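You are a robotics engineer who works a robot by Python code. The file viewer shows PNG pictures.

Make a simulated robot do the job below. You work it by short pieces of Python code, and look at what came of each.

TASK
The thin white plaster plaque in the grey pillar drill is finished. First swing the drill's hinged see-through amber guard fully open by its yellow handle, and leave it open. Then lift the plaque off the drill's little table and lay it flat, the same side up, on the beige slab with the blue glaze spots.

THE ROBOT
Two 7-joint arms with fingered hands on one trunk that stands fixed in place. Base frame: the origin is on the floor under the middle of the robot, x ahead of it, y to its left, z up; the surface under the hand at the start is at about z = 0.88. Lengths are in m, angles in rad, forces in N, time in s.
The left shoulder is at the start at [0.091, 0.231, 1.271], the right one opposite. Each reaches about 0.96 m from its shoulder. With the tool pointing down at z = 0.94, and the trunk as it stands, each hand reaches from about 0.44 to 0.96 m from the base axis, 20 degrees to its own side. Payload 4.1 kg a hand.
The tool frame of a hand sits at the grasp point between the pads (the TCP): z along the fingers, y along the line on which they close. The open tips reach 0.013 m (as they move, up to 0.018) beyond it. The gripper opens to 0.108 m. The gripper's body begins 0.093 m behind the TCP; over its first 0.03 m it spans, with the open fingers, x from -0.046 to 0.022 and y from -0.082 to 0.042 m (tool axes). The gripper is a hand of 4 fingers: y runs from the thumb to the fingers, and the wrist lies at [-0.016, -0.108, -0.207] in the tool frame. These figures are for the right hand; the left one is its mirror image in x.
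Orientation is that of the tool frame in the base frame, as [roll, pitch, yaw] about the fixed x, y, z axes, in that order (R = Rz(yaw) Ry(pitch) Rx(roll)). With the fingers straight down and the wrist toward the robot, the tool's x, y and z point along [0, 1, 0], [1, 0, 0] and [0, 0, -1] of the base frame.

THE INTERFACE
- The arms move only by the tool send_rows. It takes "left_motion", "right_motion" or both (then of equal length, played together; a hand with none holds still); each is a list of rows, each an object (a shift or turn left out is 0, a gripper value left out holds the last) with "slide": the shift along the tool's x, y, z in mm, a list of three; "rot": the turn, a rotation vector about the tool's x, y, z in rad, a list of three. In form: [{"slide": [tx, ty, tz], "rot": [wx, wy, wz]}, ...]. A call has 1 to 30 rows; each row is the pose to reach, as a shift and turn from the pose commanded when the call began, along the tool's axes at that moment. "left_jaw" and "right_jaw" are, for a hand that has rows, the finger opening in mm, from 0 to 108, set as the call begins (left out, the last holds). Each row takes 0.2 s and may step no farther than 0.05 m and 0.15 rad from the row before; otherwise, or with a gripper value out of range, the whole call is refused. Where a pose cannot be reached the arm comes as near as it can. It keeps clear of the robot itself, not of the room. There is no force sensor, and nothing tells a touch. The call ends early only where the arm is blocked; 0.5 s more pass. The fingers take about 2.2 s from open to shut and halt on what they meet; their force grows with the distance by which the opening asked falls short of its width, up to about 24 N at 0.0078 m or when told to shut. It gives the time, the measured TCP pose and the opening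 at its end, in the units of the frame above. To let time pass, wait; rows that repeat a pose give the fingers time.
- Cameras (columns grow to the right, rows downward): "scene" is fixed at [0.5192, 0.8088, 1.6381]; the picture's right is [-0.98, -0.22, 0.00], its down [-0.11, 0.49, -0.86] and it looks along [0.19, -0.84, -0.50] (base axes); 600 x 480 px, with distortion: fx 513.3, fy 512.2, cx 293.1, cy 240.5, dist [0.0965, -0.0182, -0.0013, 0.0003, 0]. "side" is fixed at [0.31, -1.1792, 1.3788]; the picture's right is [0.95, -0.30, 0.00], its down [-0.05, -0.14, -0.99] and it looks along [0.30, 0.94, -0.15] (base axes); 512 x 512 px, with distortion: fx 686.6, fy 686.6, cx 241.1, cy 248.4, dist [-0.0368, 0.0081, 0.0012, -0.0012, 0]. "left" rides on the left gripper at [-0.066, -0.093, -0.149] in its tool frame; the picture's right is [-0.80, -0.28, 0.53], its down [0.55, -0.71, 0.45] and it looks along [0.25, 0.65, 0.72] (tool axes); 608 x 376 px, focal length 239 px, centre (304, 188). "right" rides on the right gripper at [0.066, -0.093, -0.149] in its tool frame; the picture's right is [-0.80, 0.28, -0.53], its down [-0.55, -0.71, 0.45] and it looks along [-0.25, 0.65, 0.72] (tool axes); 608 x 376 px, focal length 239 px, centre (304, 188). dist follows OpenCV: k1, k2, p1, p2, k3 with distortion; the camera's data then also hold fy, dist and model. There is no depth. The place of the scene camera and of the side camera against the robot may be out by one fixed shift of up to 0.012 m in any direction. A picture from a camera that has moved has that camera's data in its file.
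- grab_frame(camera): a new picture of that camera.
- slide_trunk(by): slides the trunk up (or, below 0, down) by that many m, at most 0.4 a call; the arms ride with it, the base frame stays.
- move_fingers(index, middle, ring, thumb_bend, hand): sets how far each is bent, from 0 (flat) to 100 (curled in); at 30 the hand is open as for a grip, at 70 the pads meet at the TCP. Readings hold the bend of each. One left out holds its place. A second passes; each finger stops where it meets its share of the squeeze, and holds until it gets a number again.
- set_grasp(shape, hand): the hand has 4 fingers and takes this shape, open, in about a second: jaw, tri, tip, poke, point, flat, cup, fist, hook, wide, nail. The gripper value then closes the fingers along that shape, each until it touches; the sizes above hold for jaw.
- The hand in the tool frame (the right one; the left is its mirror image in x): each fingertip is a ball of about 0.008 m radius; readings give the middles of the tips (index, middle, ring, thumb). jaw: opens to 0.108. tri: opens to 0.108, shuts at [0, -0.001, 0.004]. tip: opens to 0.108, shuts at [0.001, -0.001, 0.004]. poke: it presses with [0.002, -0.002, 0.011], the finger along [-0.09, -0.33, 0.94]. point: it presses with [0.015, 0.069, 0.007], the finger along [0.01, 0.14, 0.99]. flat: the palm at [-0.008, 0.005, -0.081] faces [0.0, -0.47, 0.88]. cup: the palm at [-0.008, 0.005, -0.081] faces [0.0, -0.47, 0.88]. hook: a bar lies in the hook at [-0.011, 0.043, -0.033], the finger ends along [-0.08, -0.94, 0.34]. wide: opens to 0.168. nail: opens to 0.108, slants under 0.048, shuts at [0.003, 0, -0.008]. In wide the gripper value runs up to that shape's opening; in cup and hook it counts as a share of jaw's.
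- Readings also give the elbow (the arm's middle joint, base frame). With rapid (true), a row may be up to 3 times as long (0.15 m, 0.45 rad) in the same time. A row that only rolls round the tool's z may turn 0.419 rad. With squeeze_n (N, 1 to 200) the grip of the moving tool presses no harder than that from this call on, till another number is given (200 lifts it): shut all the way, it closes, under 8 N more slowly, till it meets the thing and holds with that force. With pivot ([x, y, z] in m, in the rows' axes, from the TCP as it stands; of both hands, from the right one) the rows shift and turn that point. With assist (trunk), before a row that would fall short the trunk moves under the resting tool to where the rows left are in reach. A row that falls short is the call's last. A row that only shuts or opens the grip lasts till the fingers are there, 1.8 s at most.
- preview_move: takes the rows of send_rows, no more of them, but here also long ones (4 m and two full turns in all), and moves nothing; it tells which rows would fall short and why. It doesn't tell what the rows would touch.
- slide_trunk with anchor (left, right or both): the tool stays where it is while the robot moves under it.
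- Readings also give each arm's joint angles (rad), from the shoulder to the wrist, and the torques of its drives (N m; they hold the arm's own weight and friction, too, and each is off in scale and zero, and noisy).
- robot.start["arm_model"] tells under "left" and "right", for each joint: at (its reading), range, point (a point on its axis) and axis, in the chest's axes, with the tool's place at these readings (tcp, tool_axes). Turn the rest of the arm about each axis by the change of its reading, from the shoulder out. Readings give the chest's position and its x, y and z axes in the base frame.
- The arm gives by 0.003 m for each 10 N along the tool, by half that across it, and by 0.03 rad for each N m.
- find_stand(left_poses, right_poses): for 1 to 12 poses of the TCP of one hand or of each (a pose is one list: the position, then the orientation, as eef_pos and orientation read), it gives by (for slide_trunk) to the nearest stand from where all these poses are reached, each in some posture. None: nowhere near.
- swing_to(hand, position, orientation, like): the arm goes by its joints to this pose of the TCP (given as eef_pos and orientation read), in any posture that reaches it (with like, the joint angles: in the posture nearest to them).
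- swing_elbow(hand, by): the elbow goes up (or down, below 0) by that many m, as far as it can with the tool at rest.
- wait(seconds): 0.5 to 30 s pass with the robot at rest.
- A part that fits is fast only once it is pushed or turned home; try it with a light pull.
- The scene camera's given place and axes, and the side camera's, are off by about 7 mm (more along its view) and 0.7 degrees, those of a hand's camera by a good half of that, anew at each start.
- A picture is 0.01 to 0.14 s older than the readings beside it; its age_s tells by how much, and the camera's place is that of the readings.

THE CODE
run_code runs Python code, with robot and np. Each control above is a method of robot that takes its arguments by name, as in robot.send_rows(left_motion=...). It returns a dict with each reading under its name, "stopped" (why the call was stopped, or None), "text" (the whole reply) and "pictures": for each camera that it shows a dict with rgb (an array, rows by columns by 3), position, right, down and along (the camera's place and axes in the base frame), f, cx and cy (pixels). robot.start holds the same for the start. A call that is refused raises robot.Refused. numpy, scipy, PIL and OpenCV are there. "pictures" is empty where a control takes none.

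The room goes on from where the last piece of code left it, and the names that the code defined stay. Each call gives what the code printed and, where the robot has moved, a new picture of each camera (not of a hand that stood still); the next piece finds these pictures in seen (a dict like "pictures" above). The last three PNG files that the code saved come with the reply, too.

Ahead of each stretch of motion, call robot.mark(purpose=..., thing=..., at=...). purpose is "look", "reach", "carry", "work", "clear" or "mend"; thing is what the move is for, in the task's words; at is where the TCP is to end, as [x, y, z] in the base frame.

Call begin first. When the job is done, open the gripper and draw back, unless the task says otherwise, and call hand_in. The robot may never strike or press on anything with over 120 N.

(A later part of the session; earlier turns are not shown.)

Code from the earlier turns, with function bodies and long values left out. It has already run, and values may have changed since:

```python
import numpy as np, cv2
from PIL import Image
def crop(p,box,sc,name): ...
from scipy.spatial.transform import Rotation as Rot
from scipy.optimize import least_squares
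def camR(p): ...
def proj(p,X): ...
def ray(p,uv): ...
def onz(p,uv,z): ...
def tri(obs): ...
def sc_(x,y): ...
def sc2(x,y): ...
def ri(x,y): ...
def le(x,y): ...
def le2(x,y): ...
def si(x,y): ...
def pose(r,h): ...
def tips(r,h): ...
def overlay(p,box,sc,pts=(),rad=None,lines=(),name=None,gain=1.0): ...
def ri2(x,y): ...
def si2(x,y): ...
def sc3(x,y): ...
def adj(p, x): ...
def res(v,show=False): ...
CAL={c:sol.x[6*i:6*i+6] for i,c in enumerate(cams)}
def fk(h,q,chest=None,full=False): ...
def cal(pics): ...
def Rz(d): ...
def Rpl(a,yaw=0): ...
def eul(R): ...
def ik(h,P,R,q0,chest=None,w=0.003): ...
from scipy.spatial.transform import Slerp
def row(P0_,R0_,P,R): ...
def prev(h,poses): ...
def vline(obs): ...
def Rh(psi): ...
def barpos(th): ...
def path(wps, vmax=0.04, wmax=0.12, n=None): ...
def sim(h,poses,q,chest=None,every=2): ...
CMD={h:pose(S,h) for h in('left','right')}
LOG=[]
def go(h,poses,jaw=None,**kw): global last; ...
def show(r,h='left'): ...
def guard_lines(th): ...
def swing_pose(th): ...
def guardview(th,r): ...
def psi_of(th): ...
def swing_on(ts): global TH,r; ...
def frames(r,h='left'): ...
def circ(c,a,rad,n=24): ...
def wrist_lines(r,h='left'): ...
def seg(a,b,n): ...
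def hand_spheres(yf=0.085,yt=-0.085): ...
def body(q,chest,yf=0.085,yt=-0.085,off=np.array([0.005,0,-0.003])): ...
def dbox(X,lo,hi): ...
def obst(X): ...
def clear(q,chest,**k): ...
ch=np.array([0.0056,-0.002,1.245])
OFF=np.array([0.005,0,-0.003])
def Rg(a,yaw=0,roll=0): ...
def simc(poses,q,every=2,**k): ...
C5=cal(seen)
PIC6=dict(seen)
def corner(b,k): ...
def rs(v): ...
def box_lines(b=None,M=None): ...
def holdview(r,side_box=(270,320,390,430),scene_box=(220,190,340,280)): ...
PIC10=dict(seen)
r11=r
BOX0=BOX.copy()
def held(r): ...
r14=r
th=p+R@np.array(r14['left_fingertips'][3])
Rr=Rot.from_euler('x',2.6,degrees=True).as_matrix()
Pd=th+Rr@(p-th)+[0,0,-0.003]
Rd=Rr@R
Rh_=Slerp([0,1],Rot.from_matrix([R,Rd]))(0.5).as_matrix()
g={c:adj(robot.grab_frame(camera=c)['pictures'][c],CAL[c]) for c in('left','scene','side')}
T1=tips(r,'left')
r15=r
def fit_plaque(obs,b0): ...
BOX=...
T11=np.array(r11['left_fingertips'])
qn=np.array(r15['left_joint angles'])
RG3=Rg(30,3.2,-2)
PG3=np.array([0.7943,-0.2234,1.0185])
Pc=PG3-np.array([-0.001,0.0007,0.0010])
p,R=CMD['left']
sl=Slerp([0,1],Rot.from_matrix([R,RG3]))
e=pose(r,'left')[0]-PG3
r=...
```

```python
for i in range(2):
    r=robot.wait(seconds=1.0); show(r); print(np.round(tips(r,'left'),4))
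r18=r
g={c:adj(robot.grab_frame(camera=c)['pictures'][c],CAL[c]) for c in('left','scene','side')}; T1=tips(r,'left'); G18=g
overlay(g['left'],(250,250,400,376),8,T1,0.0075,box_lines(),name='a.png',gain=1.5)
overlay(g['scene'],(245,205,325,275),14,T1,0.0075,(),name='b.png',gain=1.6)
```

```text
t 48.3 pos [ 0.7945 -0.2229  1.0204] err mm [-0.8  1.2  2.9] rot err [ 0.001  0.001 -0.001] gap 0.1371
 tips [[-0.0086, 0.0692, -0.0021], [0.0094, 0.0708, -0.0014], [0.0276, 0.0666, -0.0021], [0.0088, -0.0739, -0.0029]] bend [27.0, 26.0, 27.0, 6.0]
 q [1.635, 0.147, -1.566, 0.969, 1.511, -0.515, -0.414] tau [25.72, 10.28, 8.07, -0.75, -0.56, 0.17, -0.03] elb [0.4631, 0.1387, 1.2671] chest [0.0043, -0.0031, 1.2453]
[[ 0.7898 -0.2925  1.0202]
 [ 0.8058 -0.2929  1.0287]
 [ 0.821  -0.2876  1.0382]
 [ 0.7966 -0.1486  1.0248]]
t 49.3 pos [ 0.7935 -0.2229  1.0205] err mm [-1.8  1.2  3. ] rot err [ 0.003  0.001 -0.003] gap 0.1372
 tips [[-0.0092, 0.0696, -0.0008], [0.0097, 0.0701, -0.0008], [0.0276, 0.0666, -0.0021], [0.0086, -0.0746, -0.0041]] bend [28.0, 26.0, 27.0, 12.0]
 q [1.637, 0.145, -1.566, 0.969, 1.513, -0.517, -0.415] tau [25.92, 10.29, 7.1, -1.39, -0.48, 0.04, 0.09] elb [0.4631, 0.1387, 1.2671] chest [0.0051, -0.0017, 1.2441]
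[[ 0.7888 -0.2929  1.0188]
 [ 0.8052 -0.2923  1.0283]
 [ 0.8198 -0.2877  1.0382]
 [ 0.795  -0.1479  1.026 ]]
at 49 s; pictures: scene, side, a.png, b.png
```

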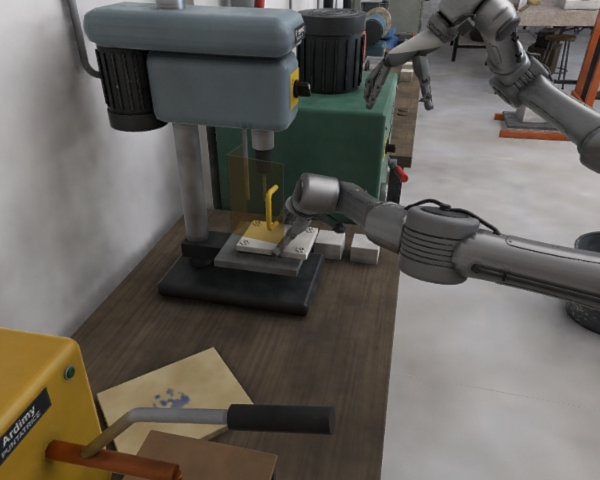

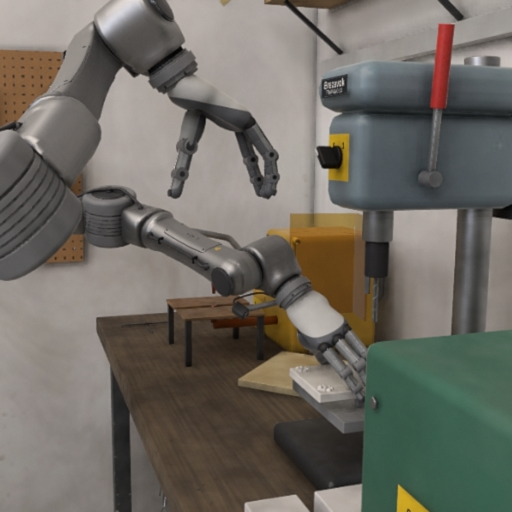

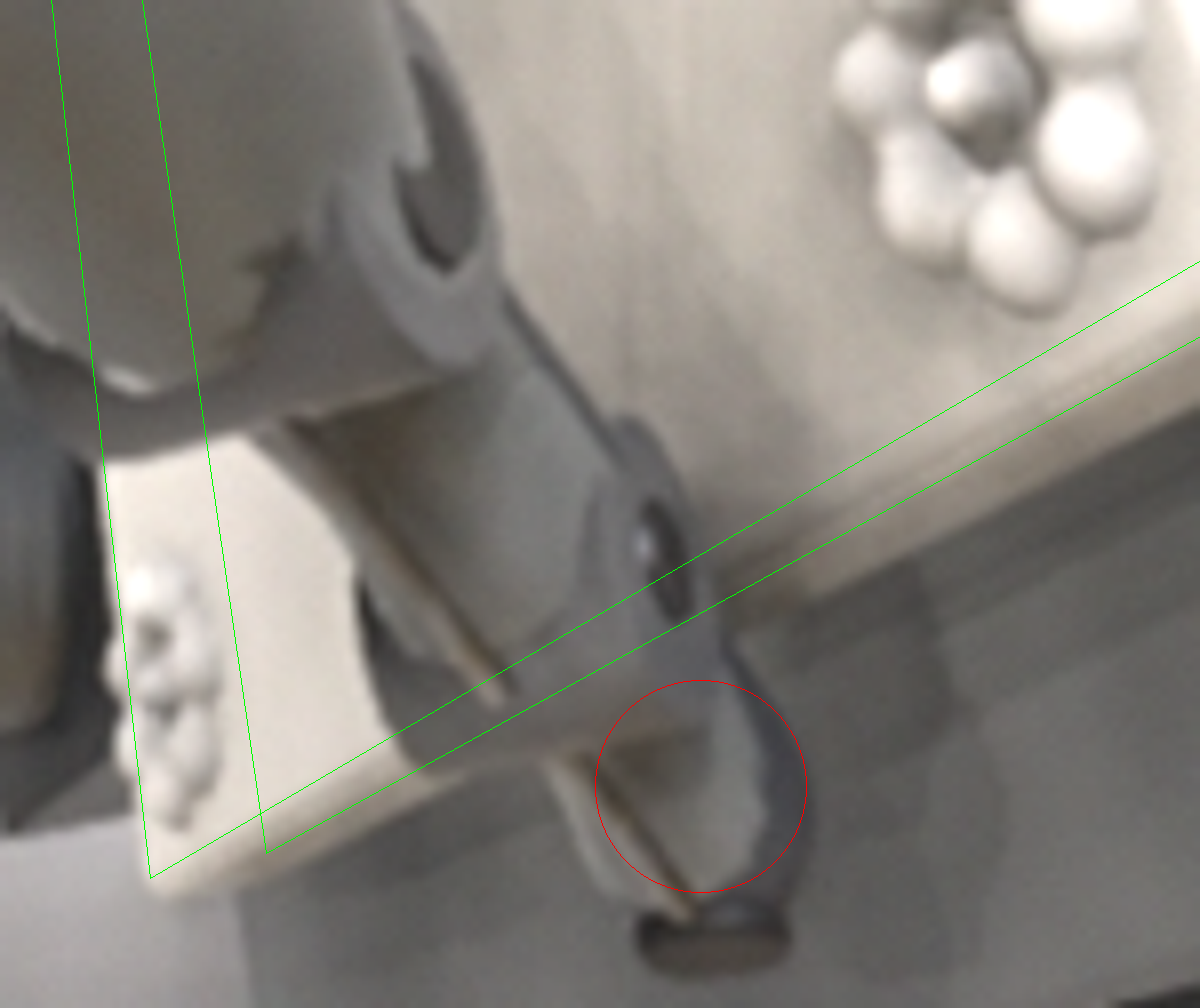

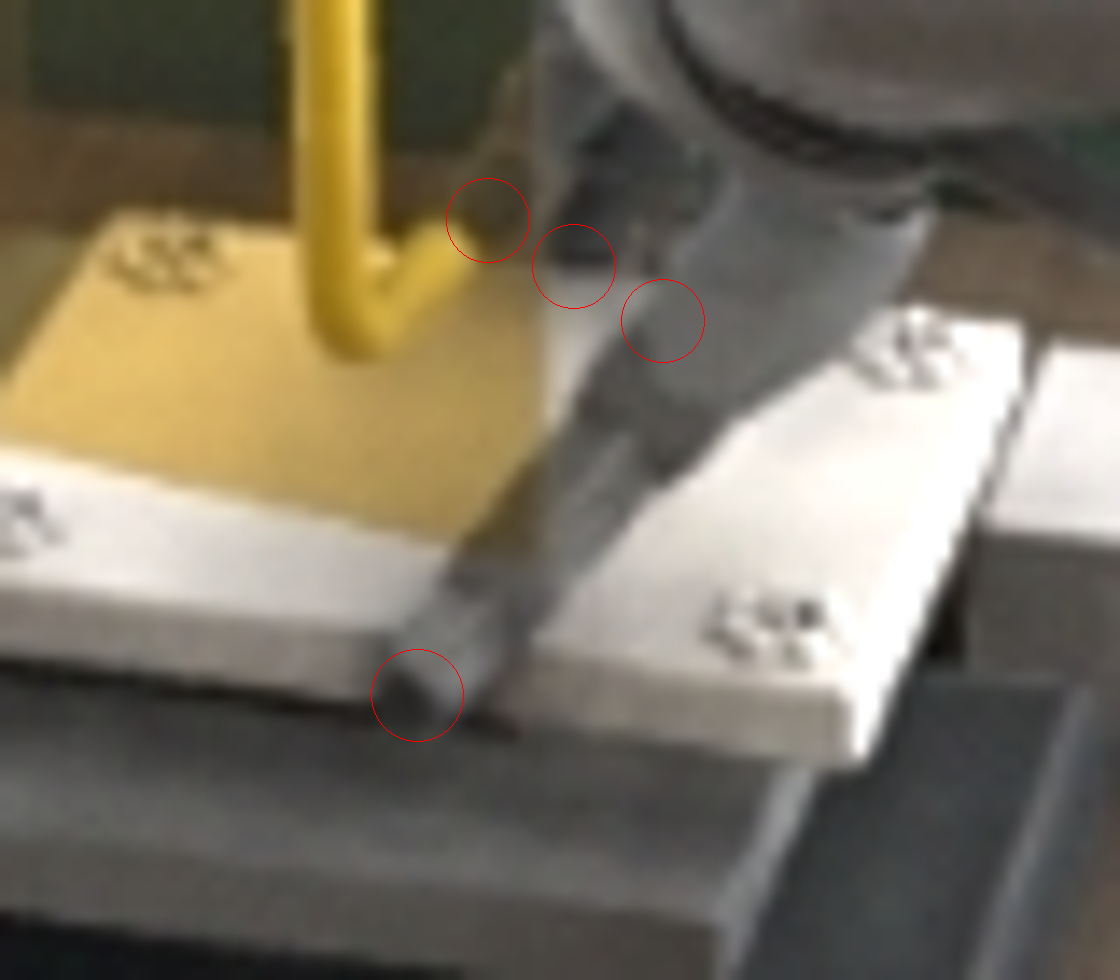

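```python
robot.mark(purpose='mend',thing='the white plaster plaque',at=PG3.tolist())
r=go('left',[CMD['left']],jaw=140); print(np.round(tips(r,'left'),4)); r19=r
g={c:adj(robot.grab_frame(camera=c)['pictures'][c],CAL[c]) for c in('left','scene','side')}; T1=tips(r,'left'); G19=g
def thumbstrip(ps,name):
    im=Image.new('RGB',(len(ps)*420,756))
    for i,p in enumerate(ps): im.paste(overlay(p,(290,250,360,376),6,gain=1.7),(i*420,0))
    im.save(name)
thumbstrip([PIC6['left'],PIC10['left'],G18['left'],g['left']],'a.png')
overlay(g['left'],(240,80,480,376),4,T1,0.0075,box_lines(),name='b.png',gain=1.3)
print([ (k['clock'],list(k['pictures'].keys())) for k in LOG[-6:]])
```

```text
t 50.0 pos [ 0.7932 -0.2233  1.0202] err mm [-2.1  0.8  2.7] rot err [-0.002  0.003 -0.003] gap 0.1336
 tips [[-0.0091, 0.0729, -0.0026], [0.0096, 0.072, -0.003], [0.0275, 0.0678, -0.0026], [0.009, -0.0747, -0.0043]] bend [25.0, 25.0, 27.0, 0.0]
 q [1.634, 0.147, -1.566, 0.97, 1.511, -0.51, -0.415] tau [27.4, 10.17, 7.86, -0.57, -1.0, 0.31, -0.12] elb [0.4641, 0.1403, 1.2639] chest [0.0063, -0.0025, 1.2462]
[[ 0.7879 -0.2966  1.0206]
 [ 0.8038 -0.2945  1.0302]
 [ 0.8193 -0.2892  1.0386]
 [ 0.7949 -0.1482  1.0256]]
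[(41.6, []), (42.5, []), (44.0, []), (45.2, []), (46.7, []), (50.0, [])]
at 50 s; pictures: scene, left, side, a.png, b.png
```

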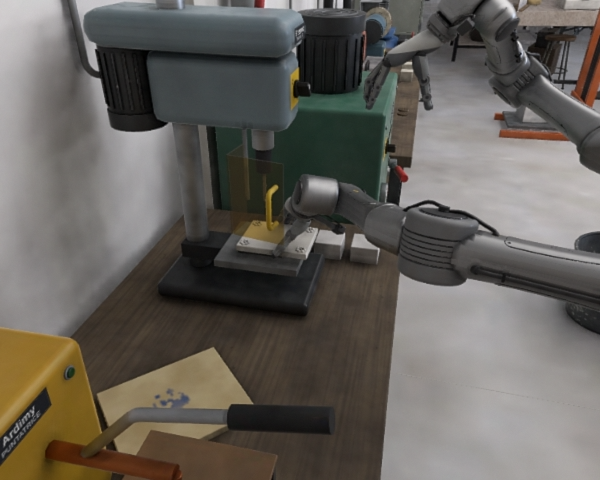

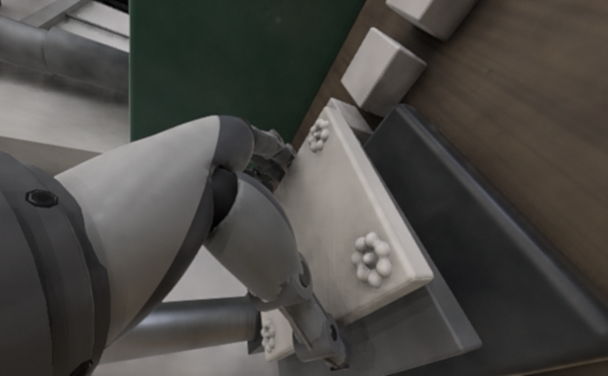

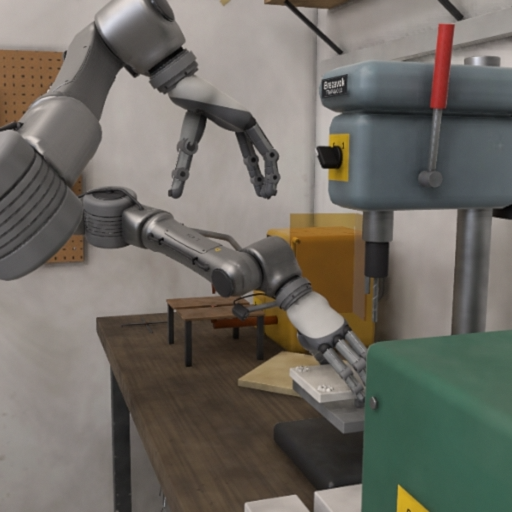

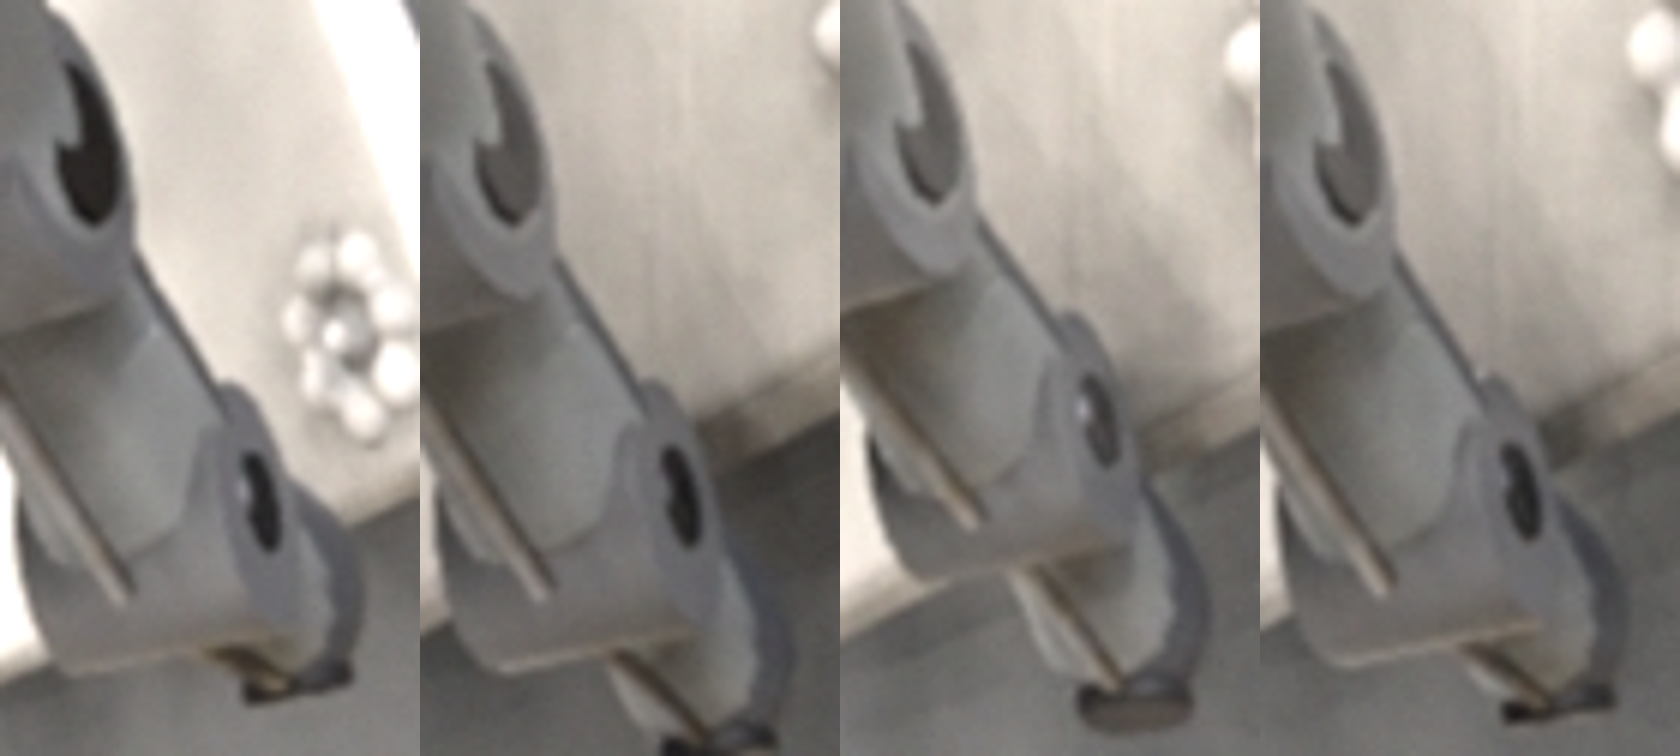

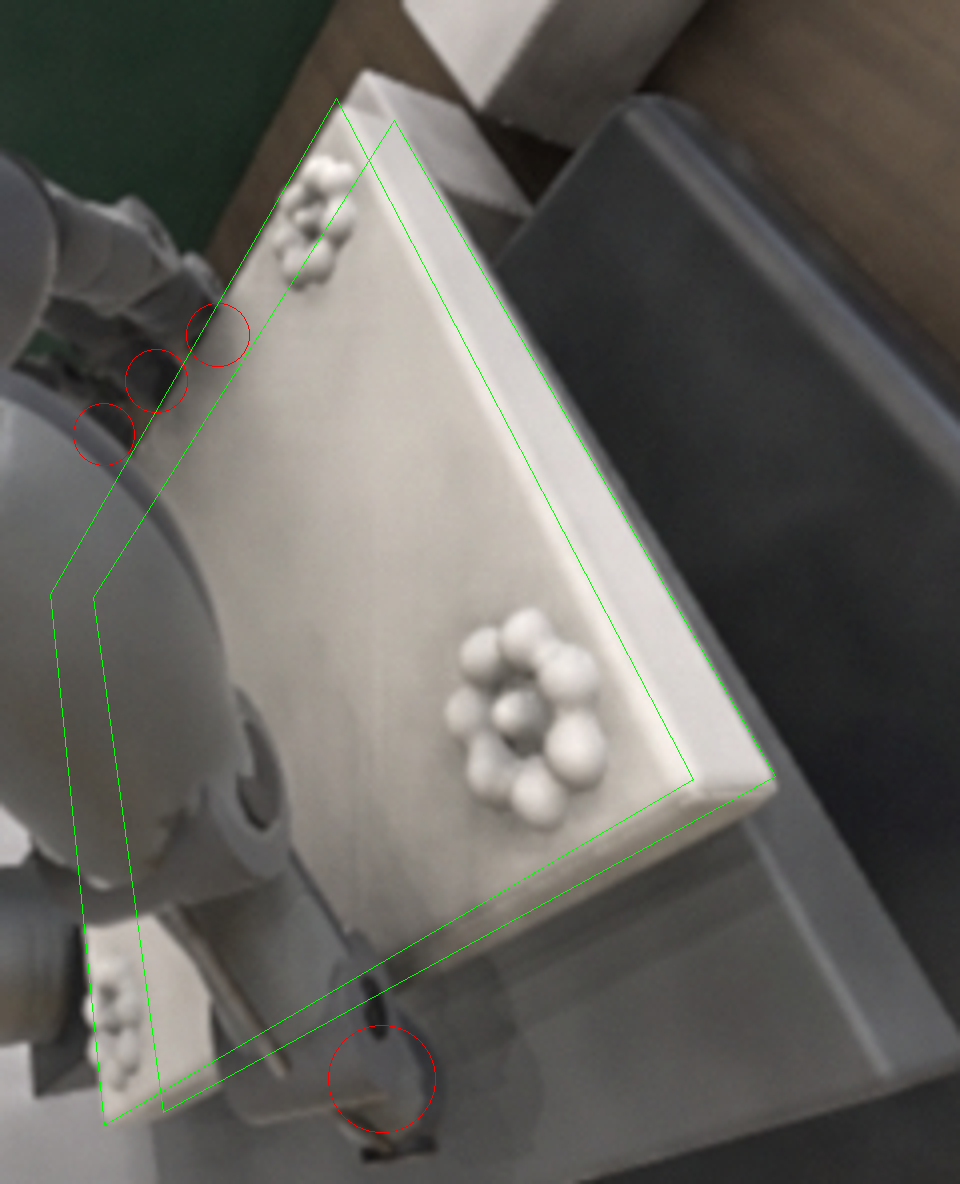

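```python
PG4=np.array([0.8003,-0.2228,1.0190])
q,e=ik('left',PG4-OFF,RG3,np.array(r19['left_joint angles']),ch); print(clear(q,ch,yf=0.08,yt=-0.08))
p=CMD['left'][0]; Pc=p+np.array([0.006,0.0003,-0.0002])
robot.mark(purpose='mend',thing='the white plaster plaque',at=PG4.tolist())
r=go('left',[(p+(Pc-p)*s,RG3) for s in (0.1,0.5,1.0)]); print(np.round(tips(r,'left'),4)); r20=r
Pa=robot.grab_frame(camera='left')['pictures']['left']
e=pose(r,'left')[0]-PG4; print(e)
if np.abs(e[1:]).max()<0.0015:
    r=go('left',[CMD['left']],jaw=118,squeeze_n=11); print(np.round(tips(r,'left'),4))
    Pb_=robot.grab_frame(camera='left')['pictures']['left']
    r=robot.wait(seconds=1.0); show(r); print(np.round(tips(r,'left'),4)); r21=r
    Pc_=robot.grab_frame(camera='left')['pictures']['left']
    thumbstrip([PIC6['left'],Pa,Pb_,Pc_],'a.png')
```

```text
{'guard': (11, 'w6'), 'head': (69, 'w6'), 'bit': (32, 'hand'), 'table': (11, 'hand'), 'bench': (131, 'hand'), 'welder': (245, 'elb'), 'rhand': (117, 'fore')}
t 51.2 pos [ 0.8    -0.2235  1.0196] err mm [-1.3  0.3  2.3] rot err [-0.004  0.003 -0.004] gap 0.1336
 tips [[-0.0088, 0.0713, -0.0024], [0.0091, 0.0708, -0.0026], [0.0275, 0.0678, -0.0026], [0.009, -0.0747, -0.0043]] bend [27.0, 25.0, 27.0, 0.0]
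 q [1.627, 0.131, -1.545, 0.927, 1.543, -0.522, -0.471] tau [28.62, 10.15, 8.25, -2.28, -1.01, 0.58, -0.08] elb [0.464, 0.1361, 1.2583] chest [0.0062, -0.0028, 1.2463]
[[ 0.7949 -0.2952  1.0201]
 [ 0.8102 -0.2935  1.0291]
 [ 0.826  -0.2894  1.0381]
 [ 0.8018 -0.1483  1.0249]]
[-0.0003 -0.0007  0.0006]
t 52.2 pos [ 0.7988 -0.222   1.0186] err mm [-2.5  1.8  1.3] rot err [-0.006  0.003 -0.004] gap 0.1323
 tips [[-0.0088, 0.0713, -0.0024], [0.0088, 0.073, -0.0015], [0.0275, 0.0678, -0.0026], [0.0092, -0.0718, -0.004]] bend [26.0, 25.0, 27.0, 3.0]
 q [1.627, 0.131, -1.545, 0.927, 1.543, -0.52, -0.471] tau [28.66, 7.77, 8.54, -0.92, -0.63, 0.68, -0.1] elb [0.4634, 0.1292, 1.2591] chest [0.0064, -0.0021, 1.2463]
[[ 0.7937 -0.2937  1.0192]
 [ 0.8094 -0.2943  1.0272]
 [ 0.8248 -0.2878  1.0373]
 [ 0.8011 -0.1497  1.0237]]
t 53.2 pos [ 0.7987 -0.2221  1.0185] err mm [-2.6  1.7  1.2] rot err [-0.006  0.003 -0.003] gap 0.1284
 tips [[-0.0085, 0.0719, -0.0034], [0.009, 0.0725, -0.0025], [0.0275, 0.0678, -0.0026], [0.008, -0.0698, -0.0044]] bend [26.0, 25.0, 27.0, 3.0]
 q [1.627, 0.131, -1.545, 0.927, 1.543, -0.52, -0.469] tau [28.78, 8.36, 8.39, -0.03, -0.91, 0.98, -0.11] elb [0.4634, 0.1292, 1.2591] chest [0.0064, -0.002, 1.2462]
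[[ 0.7934 -0.2944  1.0201]
 [ 0.8091 -0.2938  1.0281]
 [ 0.8248 -0.2879  1.0372]
 [ 0.7997 -0.1519  1.0235]]
at 53 s; pictures: scene, left, side, a.png
```

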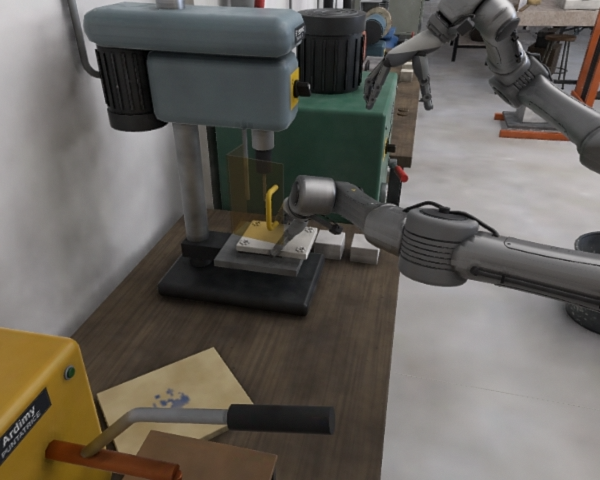

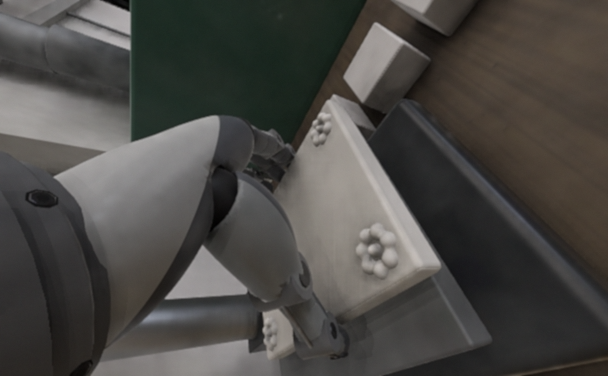

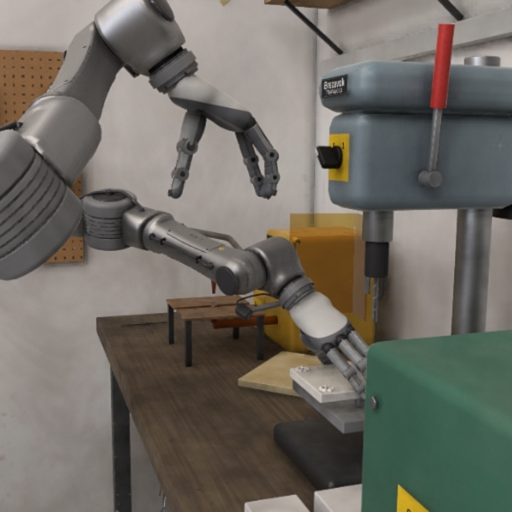

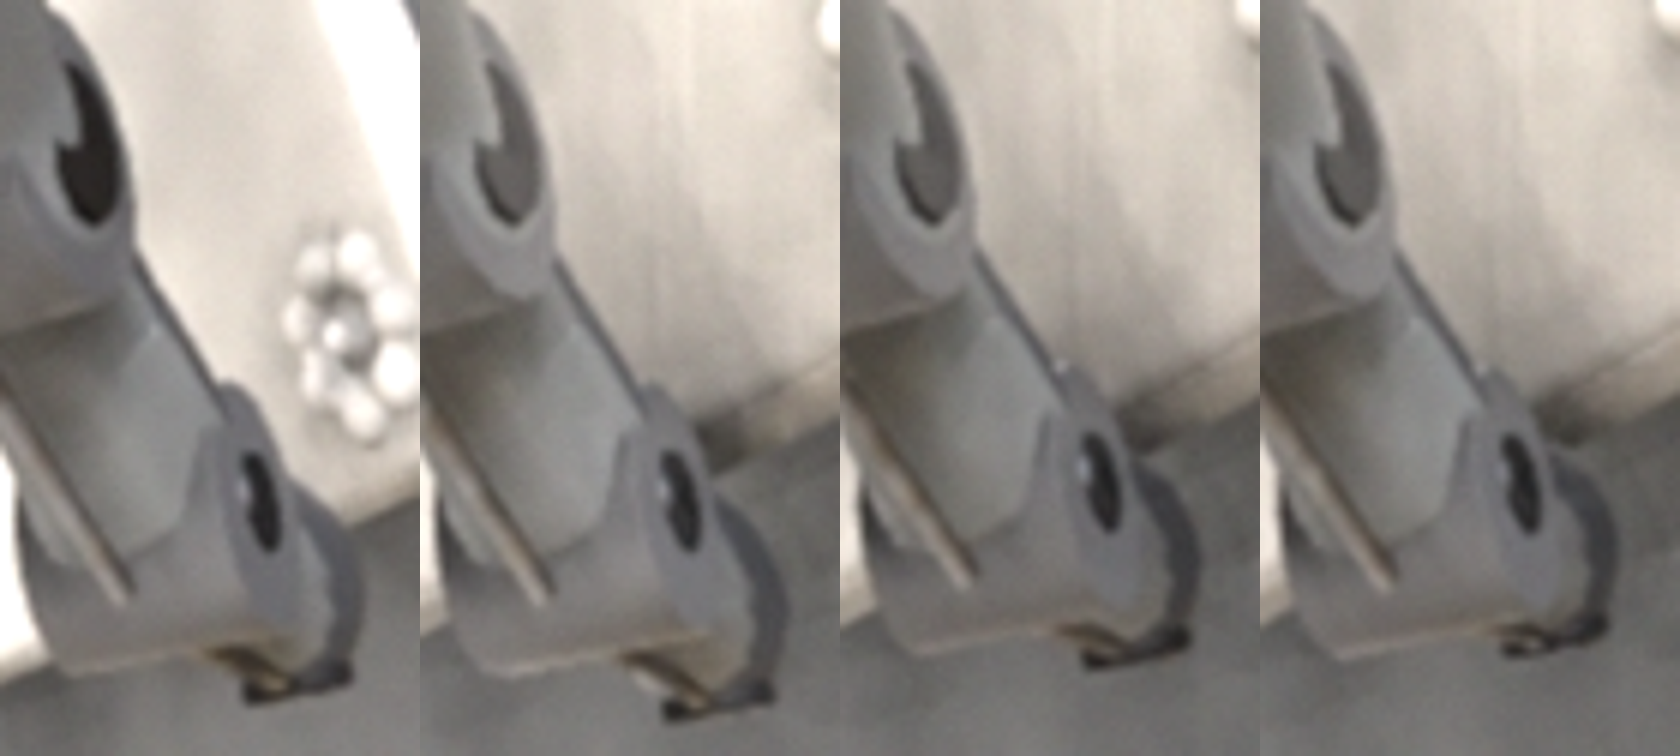

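```python
G21={c:adj(seen[c],CAL[c]) for c in('left','scene','side')}
Pg0,Rg0=pose(r21,'left')
def held(r):
    P,R=pose(r,'left'); return lambda X: P+R@Rg0.T@(X+[0.0,0.001,0]-Pg0)
p=CMD['left'][0]; d=np.array([-0.002,0,0.009])
robot.mark(purpose='carry',thing='the white plaster plaque',at=(p+d).tolist())
r=go('left',[(p+d*s,RG3) for s in (0.1,0.3,0.55,0.8,1.0)]); r22=r
print(np.round(tips(r,'left'),4))
C22=holdview(r)
im=Image.new('RGB',(1760,1184)); im.paste(overlay(G21['left'],(240,80,460,376),4,(),None,box_lines(M=held(r21)),gain=1.4),(0,0)); im.paste(Image.open('a.png'),(880,0)); im.save('a.png')
```

```text
t 54.7 pos [ 0.7968 -0.2223  1.0273] err mm [-2.5  1.5  1. ] rot err [-0.003  0.005 -0.002] gap 0.1282
 tips [[-0.0098, 0.0707, -0.002], [0.009, 0.0717, -0.0021], [0.0275, 0.0678, -0.0026], [0.0088, -0.0715, -0.0043]] bend [26.0, 25.0, 27.0, 3.0]
 q [1.641, 0.148, -1.548, 0.962, 1.524, -0.527, -0.435] tau [30.82, 9.88, 10.66, -0.82, -1.35, 1.3, -0.1] elb [0.4638, 0.1409, 1.2704] chest [0.0073, -0.0026, 1.2455]
[[ 0.7912 -0.2935  1.0269]
 [ 0.8075 -0.2932  1.0363]
 [ 0.823  -0.2881  1.0457]
 [ 0.7984 -0.1504  1.0327]]
at 55 s; pictures: scene, left, side, b.png, c.png, a.png
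```

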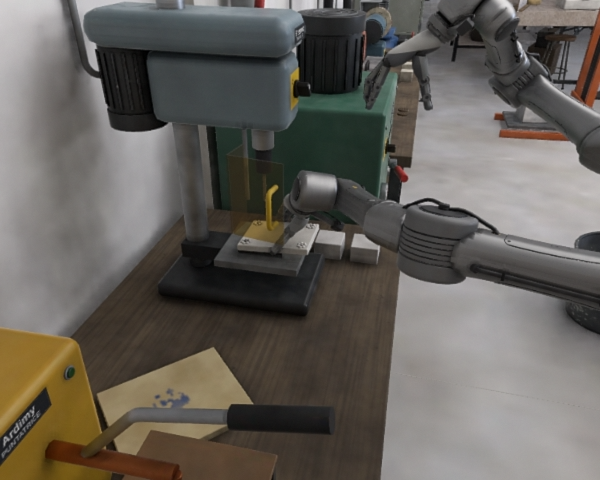

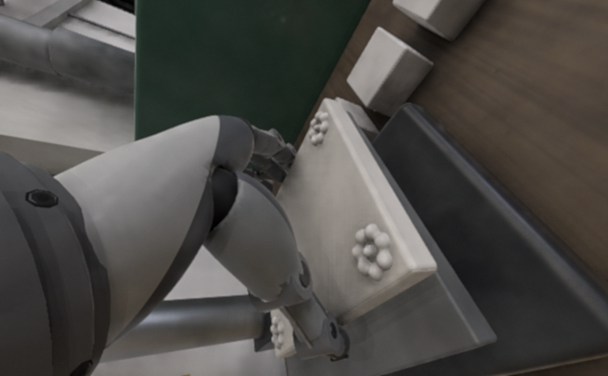

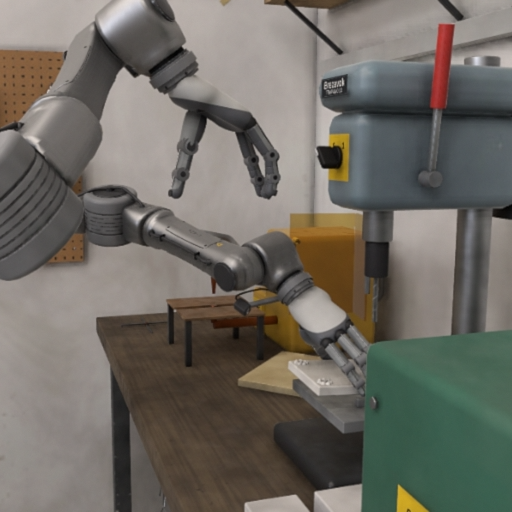

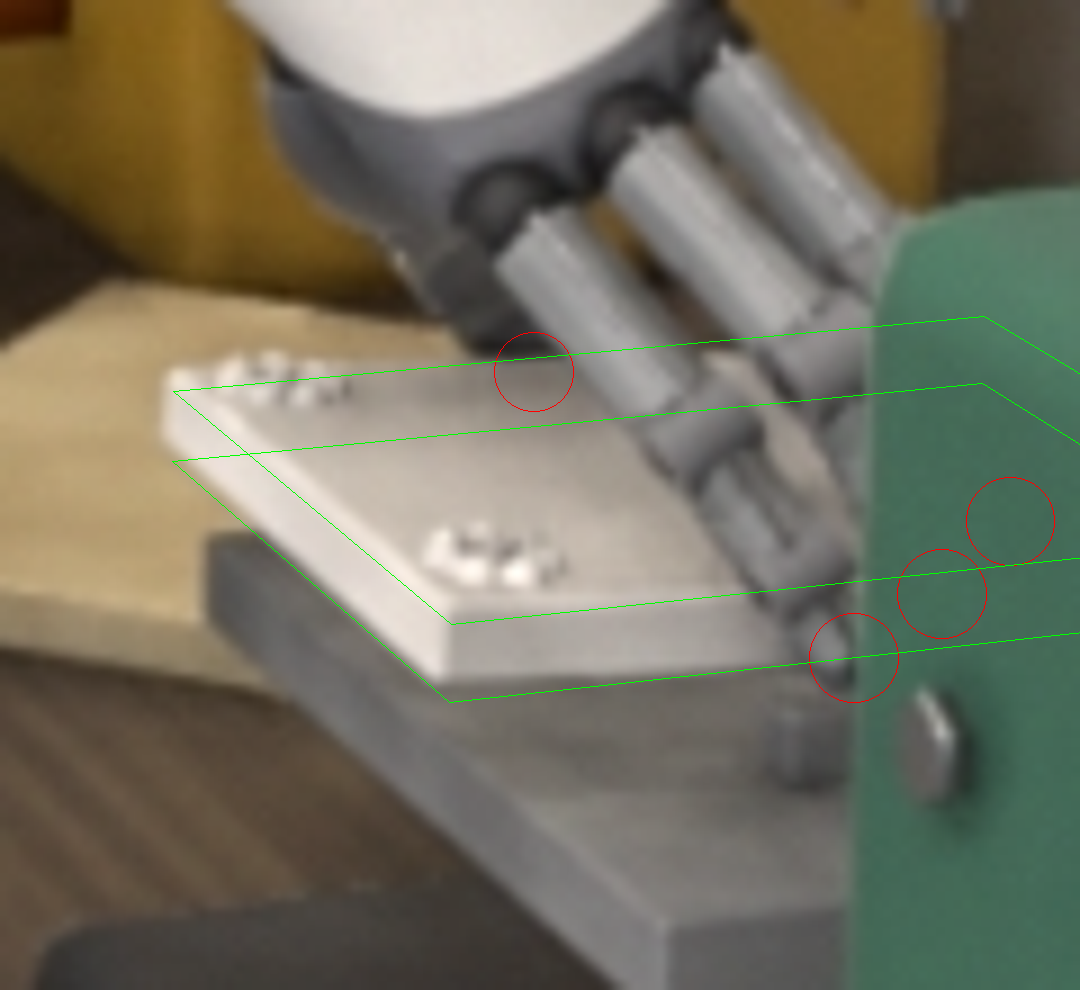

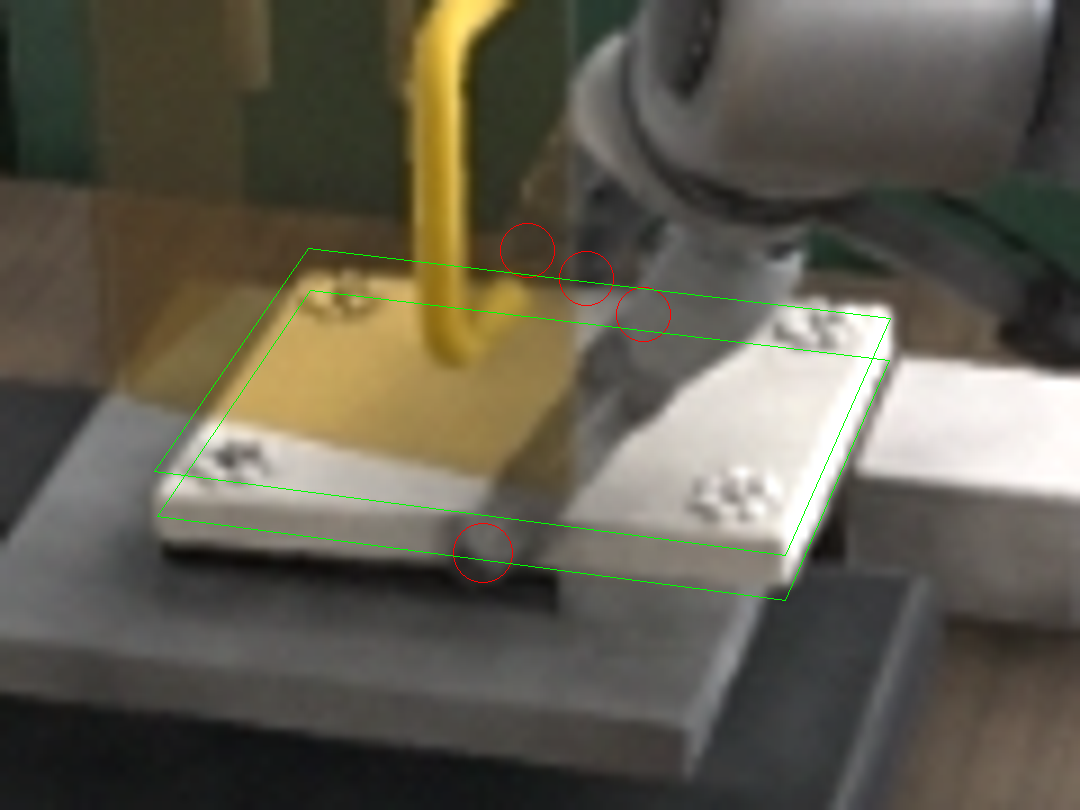

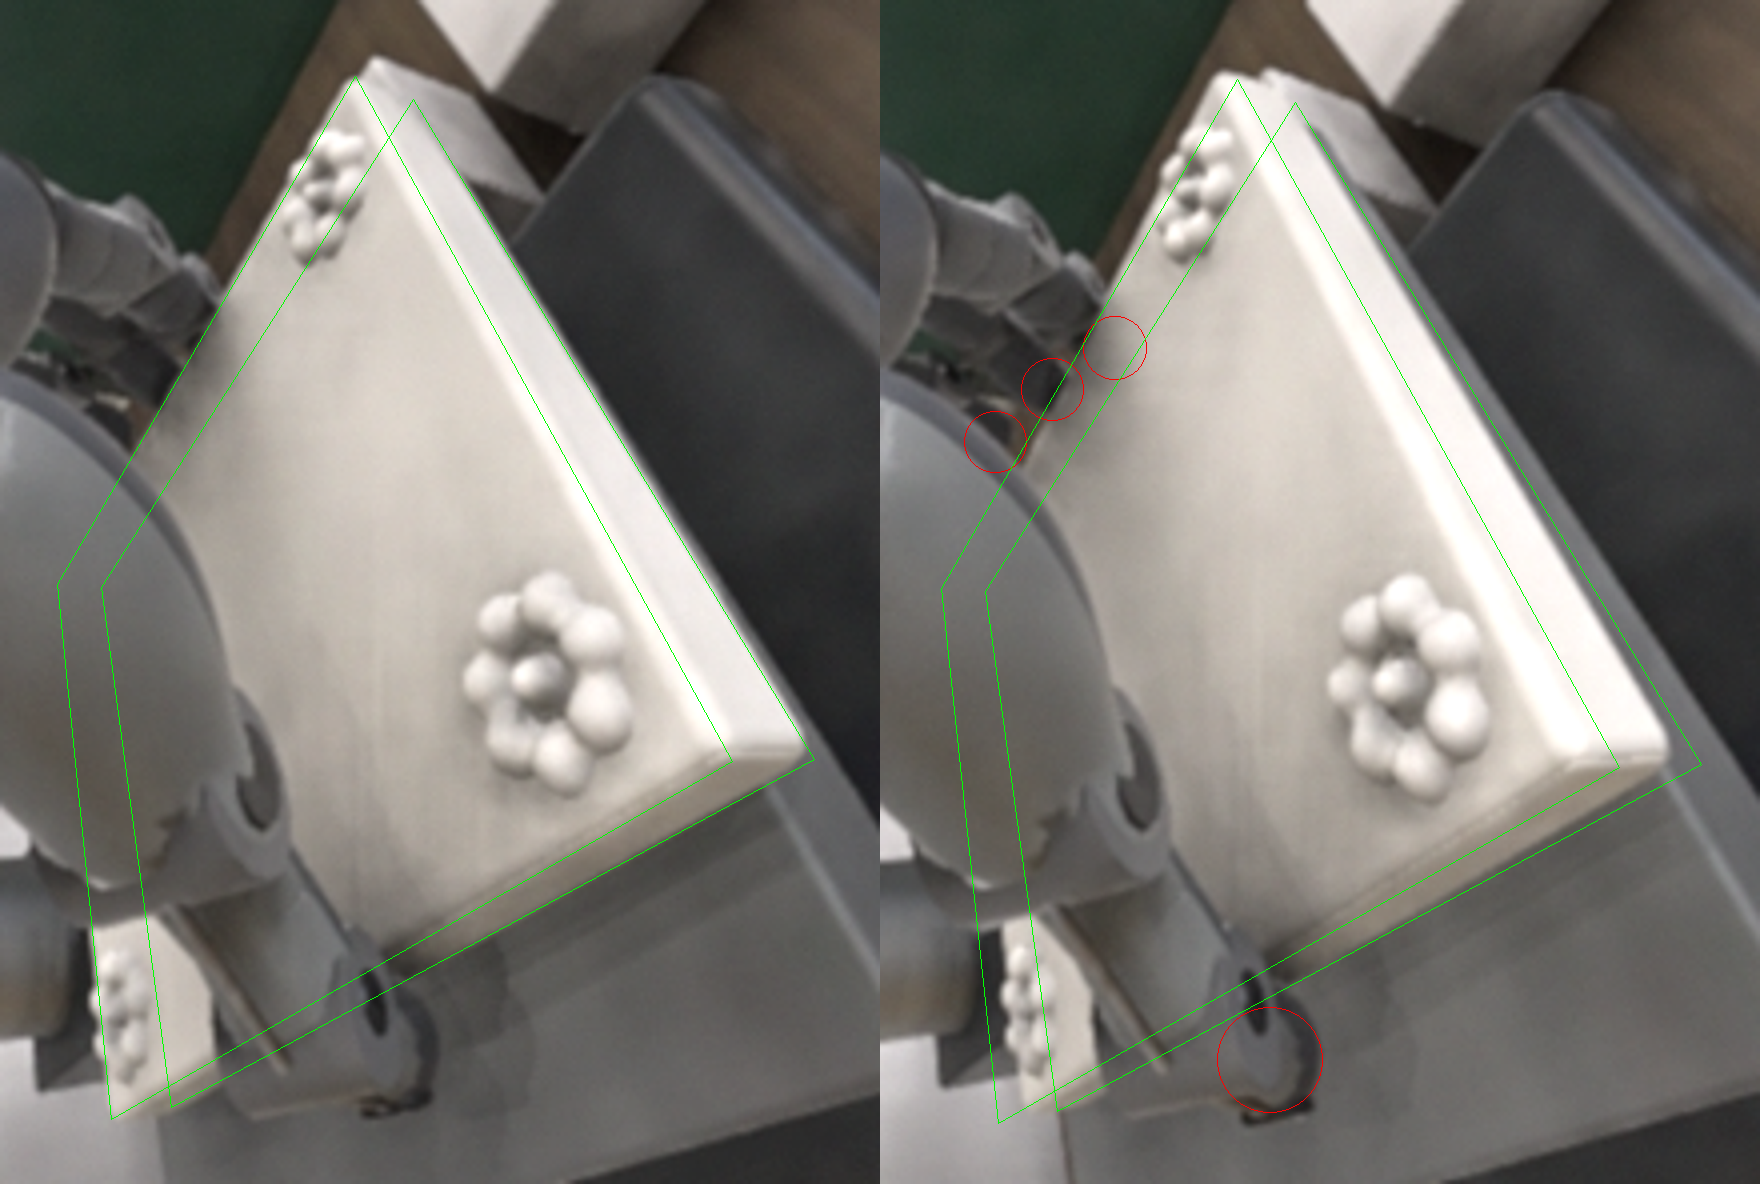

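```python
def plaque_pose(obs,c0,R0=np.eye(3),loc=None,prior=None):
    def f(v):
        R=Rot.from_rotvec(v[3:]).as_matrix()@R0; r_=[]
        for c,o,s,d in obs:
            for k,uv in d.items(): r_+=list(proj(c,v[:3]+R@loc[k])[0]-(np.array(o)+np.array(uv)/s))
        if prior is not None: r_+=list(prior(v))
        return np.array(r_)
    s=least_squares(f,np.r_[c0,0,0,0]); return s.x[:3],Rot.from_rotvec(s.x[3:]).as_matrix()@R0,s.fun
bb=np.r_[0,0,BOX[2],BOX[3],BOX[5]/2,BOX[5],0]
LOC={k+s:corner(bb,k+s) for k in('FL','FR','BL','BR') for s in 'tb'}
d21={'FLt':(712,757),'FRt':(350,78),'BLt':(115,1112),'FLb':(803,755)}
c21,R21,f=plaque_pose([(G21['left'],(240,80),4,d21)],np.array([0.807,-0.223,1.0227]),loc=LOC,prior=lambda v:np.r_[(v[2]-1.0227)/0.0001,v[3:5]/0.0005])
print(c21,Rot.from_matrix(R21).as_euler('xyz',degrees=True),np.round(f,1))
# tie the picked marks to the plaque as it lay flat
L2={}
for k,uv in dict(d21,rFL=(540,680),rFR=(319,194),rBL=(118,1015)).items():
    z={'t':1.0294,'b':1.016}.get(k[-1],1.0325); L2[k]=R21.T@(onz(G21['left'],np.array([240,80])+np.array(uv)/4,z)-c21)
print({k:np.round(v,4).tolist() for k,v in L2.items()})
c22,R22,f=plaque_pose([(C22['left'],(240,80),4,{'FLt':(685,762),'FRt':(340,74),'BLt':(143,1103),'FLb':(786,755),'rFL':(521,684),'rFR':(313,196),'rBL':(148,1010)})],c21,R21,L2)
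print(c22,Rot.from_matrix(R22).as_euler('xyz',degrees=True),np.round(f,1))
for k in('BLb','BRb','FLb','FRb'): print(k,np.round(c22+R22@LOC[k],4))
print('rail front',onz(C5['left'],(290+722/4,30+385/4),1.0),onz(C22['scene'],(220+557/9,190+607/9),1.0),onz(C22['side'],(270+775/9,320+785/9),1.0))
overlay(C5['left'],(440,100,500,200),12,name='a.png',gain=1.8)
```

```text
[ 0.80740536 -0.2247239   1.0226909 ] [-0.00105599  0.0036528  -0.96065758] [ 1.3 -0.2  0.2  0.1 -1.6  0.2 -1.1 -0.  -0.1 -0.   0.1]
{'FLt': [-0.0832, 0.0643, 0.0067], 'FRt': [-0.0836, -0.0648, 0.0067], 'BLt': [0.0803, 0.065, 0.0067], 'FLb': [-0.0842, 0.0647, -0.0067], 'rFL': [-0.0698, 0.0489, 0.0098], 'rFR': [-0.0685, -0.0479, 0.0098], 'rBL': [0.0657, 0.0506, 0.0098]}
[ 0.80530107 -0.22578369  1.02973988] [ 0.76635792  3.46617381 -1.14108384] [ 0.1 -0.2  0.1  0.4  0.7  0.1 -0.1  0.4  0.  -0.3 -0.2 -0.4 -0.7 -0.2]
BLb [ 0.8898 -0.1629  1.0188]
BRb [ 0.8871 -0.2918  1.0171]
FLb [ 0.7227 -0.1596  1.029 ]
FRb [ 0.72   -0.2885  1.0273]
rail front [ 0.78822713 -0.17709969  1.        ] [ 0.78690404 -0.17995361  1.        ] [ 0.78456565 -0.27929148  1.        ]
at 55 s; pictures: a.png
```

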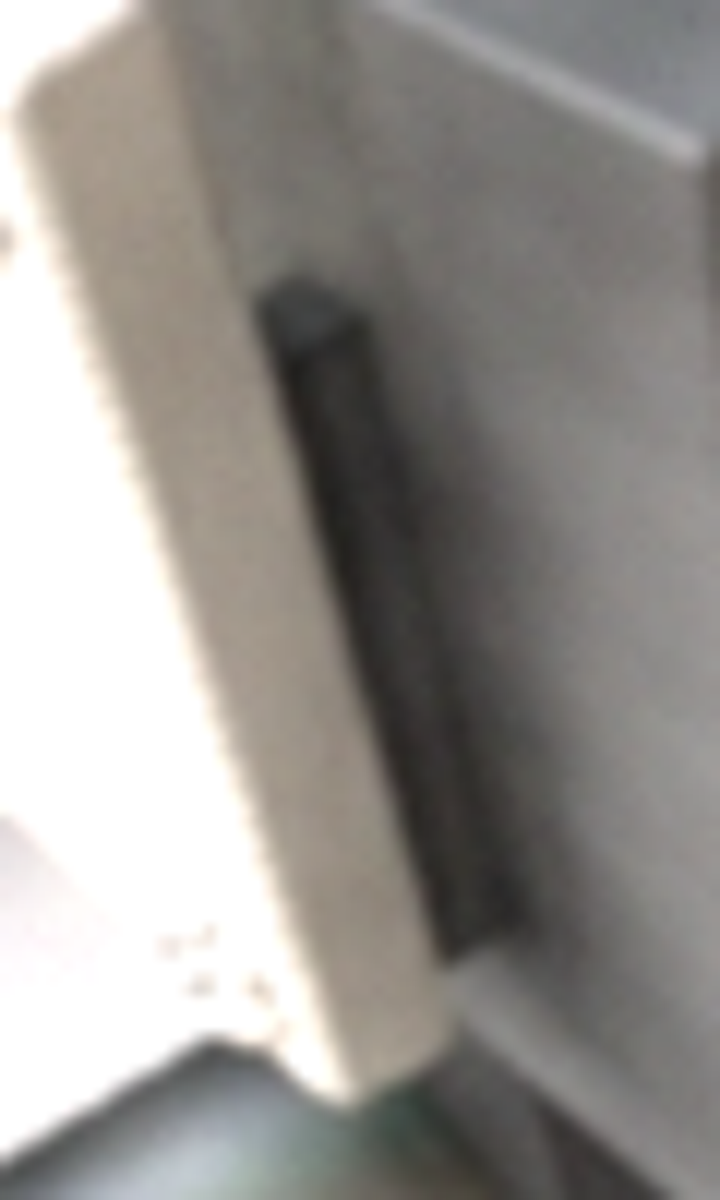

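```python
p=CMD['left'][0]; d=np.array([-0.0072,-0.006,-0.0088])
robot.mark(purpose='mend',thing='the white plaster plaque',at=(p+d).tolist())
r=go('left',[(p+d*np.array(s),RG3) for s in ((.25,.25,0),(.65,.65,.15),(.95,.95,.5),(1,1,.85),(1,1,1))]); print(np.round(tips(r,'left'),4))
r=go('left',[CMD['left']],jaw=139); print(np.round(tips(r,'left'),4)); r23=r
g={c:adj(robot.grab_frame(camera=c)['pictures'][c],CAL[c]) for c in('left','scene','side')}; G23=g; T1=tips(r,'left')
BOX[0],BOX[1],BOX[6]=0.798,-0.2315,-1.0
overlay(g['left'],(240,80,460,376),4,T1,0.0075,box_lines(),name='a.png',gain=1.4)
overlay(g['scene'],(225,195,335,275),10,T1,0.0075,box_lines(),name='b.png',gain=1.5)
overlay(g['side'],(275,330,385,430),10,T1,0.0075,box_lines(),name='c.png',gain=1.2)
```

```text
t 56.2 pos [ 0.7904 -0.2301  1.0202] err mm [-1.7 -0.3  2.7] rot err [-0.009  0.003 -0.001] gap 0.1319
 tips [[-0.0089, 0.0708, -0.0024], [0.0105, 0.0716, -0.0015], [0.0275, 0.0678, -0.0026], [0.009, -0.0717, -0.0038]] bend [27.0, 25.0, 27.0, 3.0]
 q [1.634, 0.141, -1.564, 0.977, 1.484, -0.508, -0.386] tau [29.48, 9.67, 9.66, -0.34, -0.95, 0.94, -0.07] elb [0.4643, 0.1361, 1.2629] chest [0.0068, -0.0025, 1.2456]
[[ 0.7854 -0.3013  1.021 ]
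 [ 0.8027 -0.3008  1.0299]
 [ 0.8166 -0.2958  1.0391]
 [ 0.7924 -0.1579  1.0248]]
t 57.5 pos [ 0.7912 -0.2286  1.0189] err mm [-0.9  1.2  1.4] rot err [-0.005  0.003 -0.001] gap 0.138
 tips [[-0.0091, 0.0762, -0.0048], [0.0098, 0.0761, -0.0056], [0.0281, 0.0751, -0.0077], [0.0088, -0.076, -0.005]] bend [23.0, 23.0, 23.0, 0.0]
 q [1.634, 0.138, -1.562, 0.97, 1.491, -0.513, -0.394] tau [28.26, 9.78, 9.25, -0.7, -0.88, 0.79, -0.06] elb [0.4638, 0.1355, 1.2622] chest [0.0058, -0.002, 1.2467]
[[ 0.7851 -0.3052  1.0216]
 [ 0.8011 -0.3038  1.0316]
 [ 0.8158 -0.3016  1.0425]
 [ 0.7921 -0.1521  1.0246]]
at 58 s; pictures: scene, left, side, a.png, b.png, c.png
```

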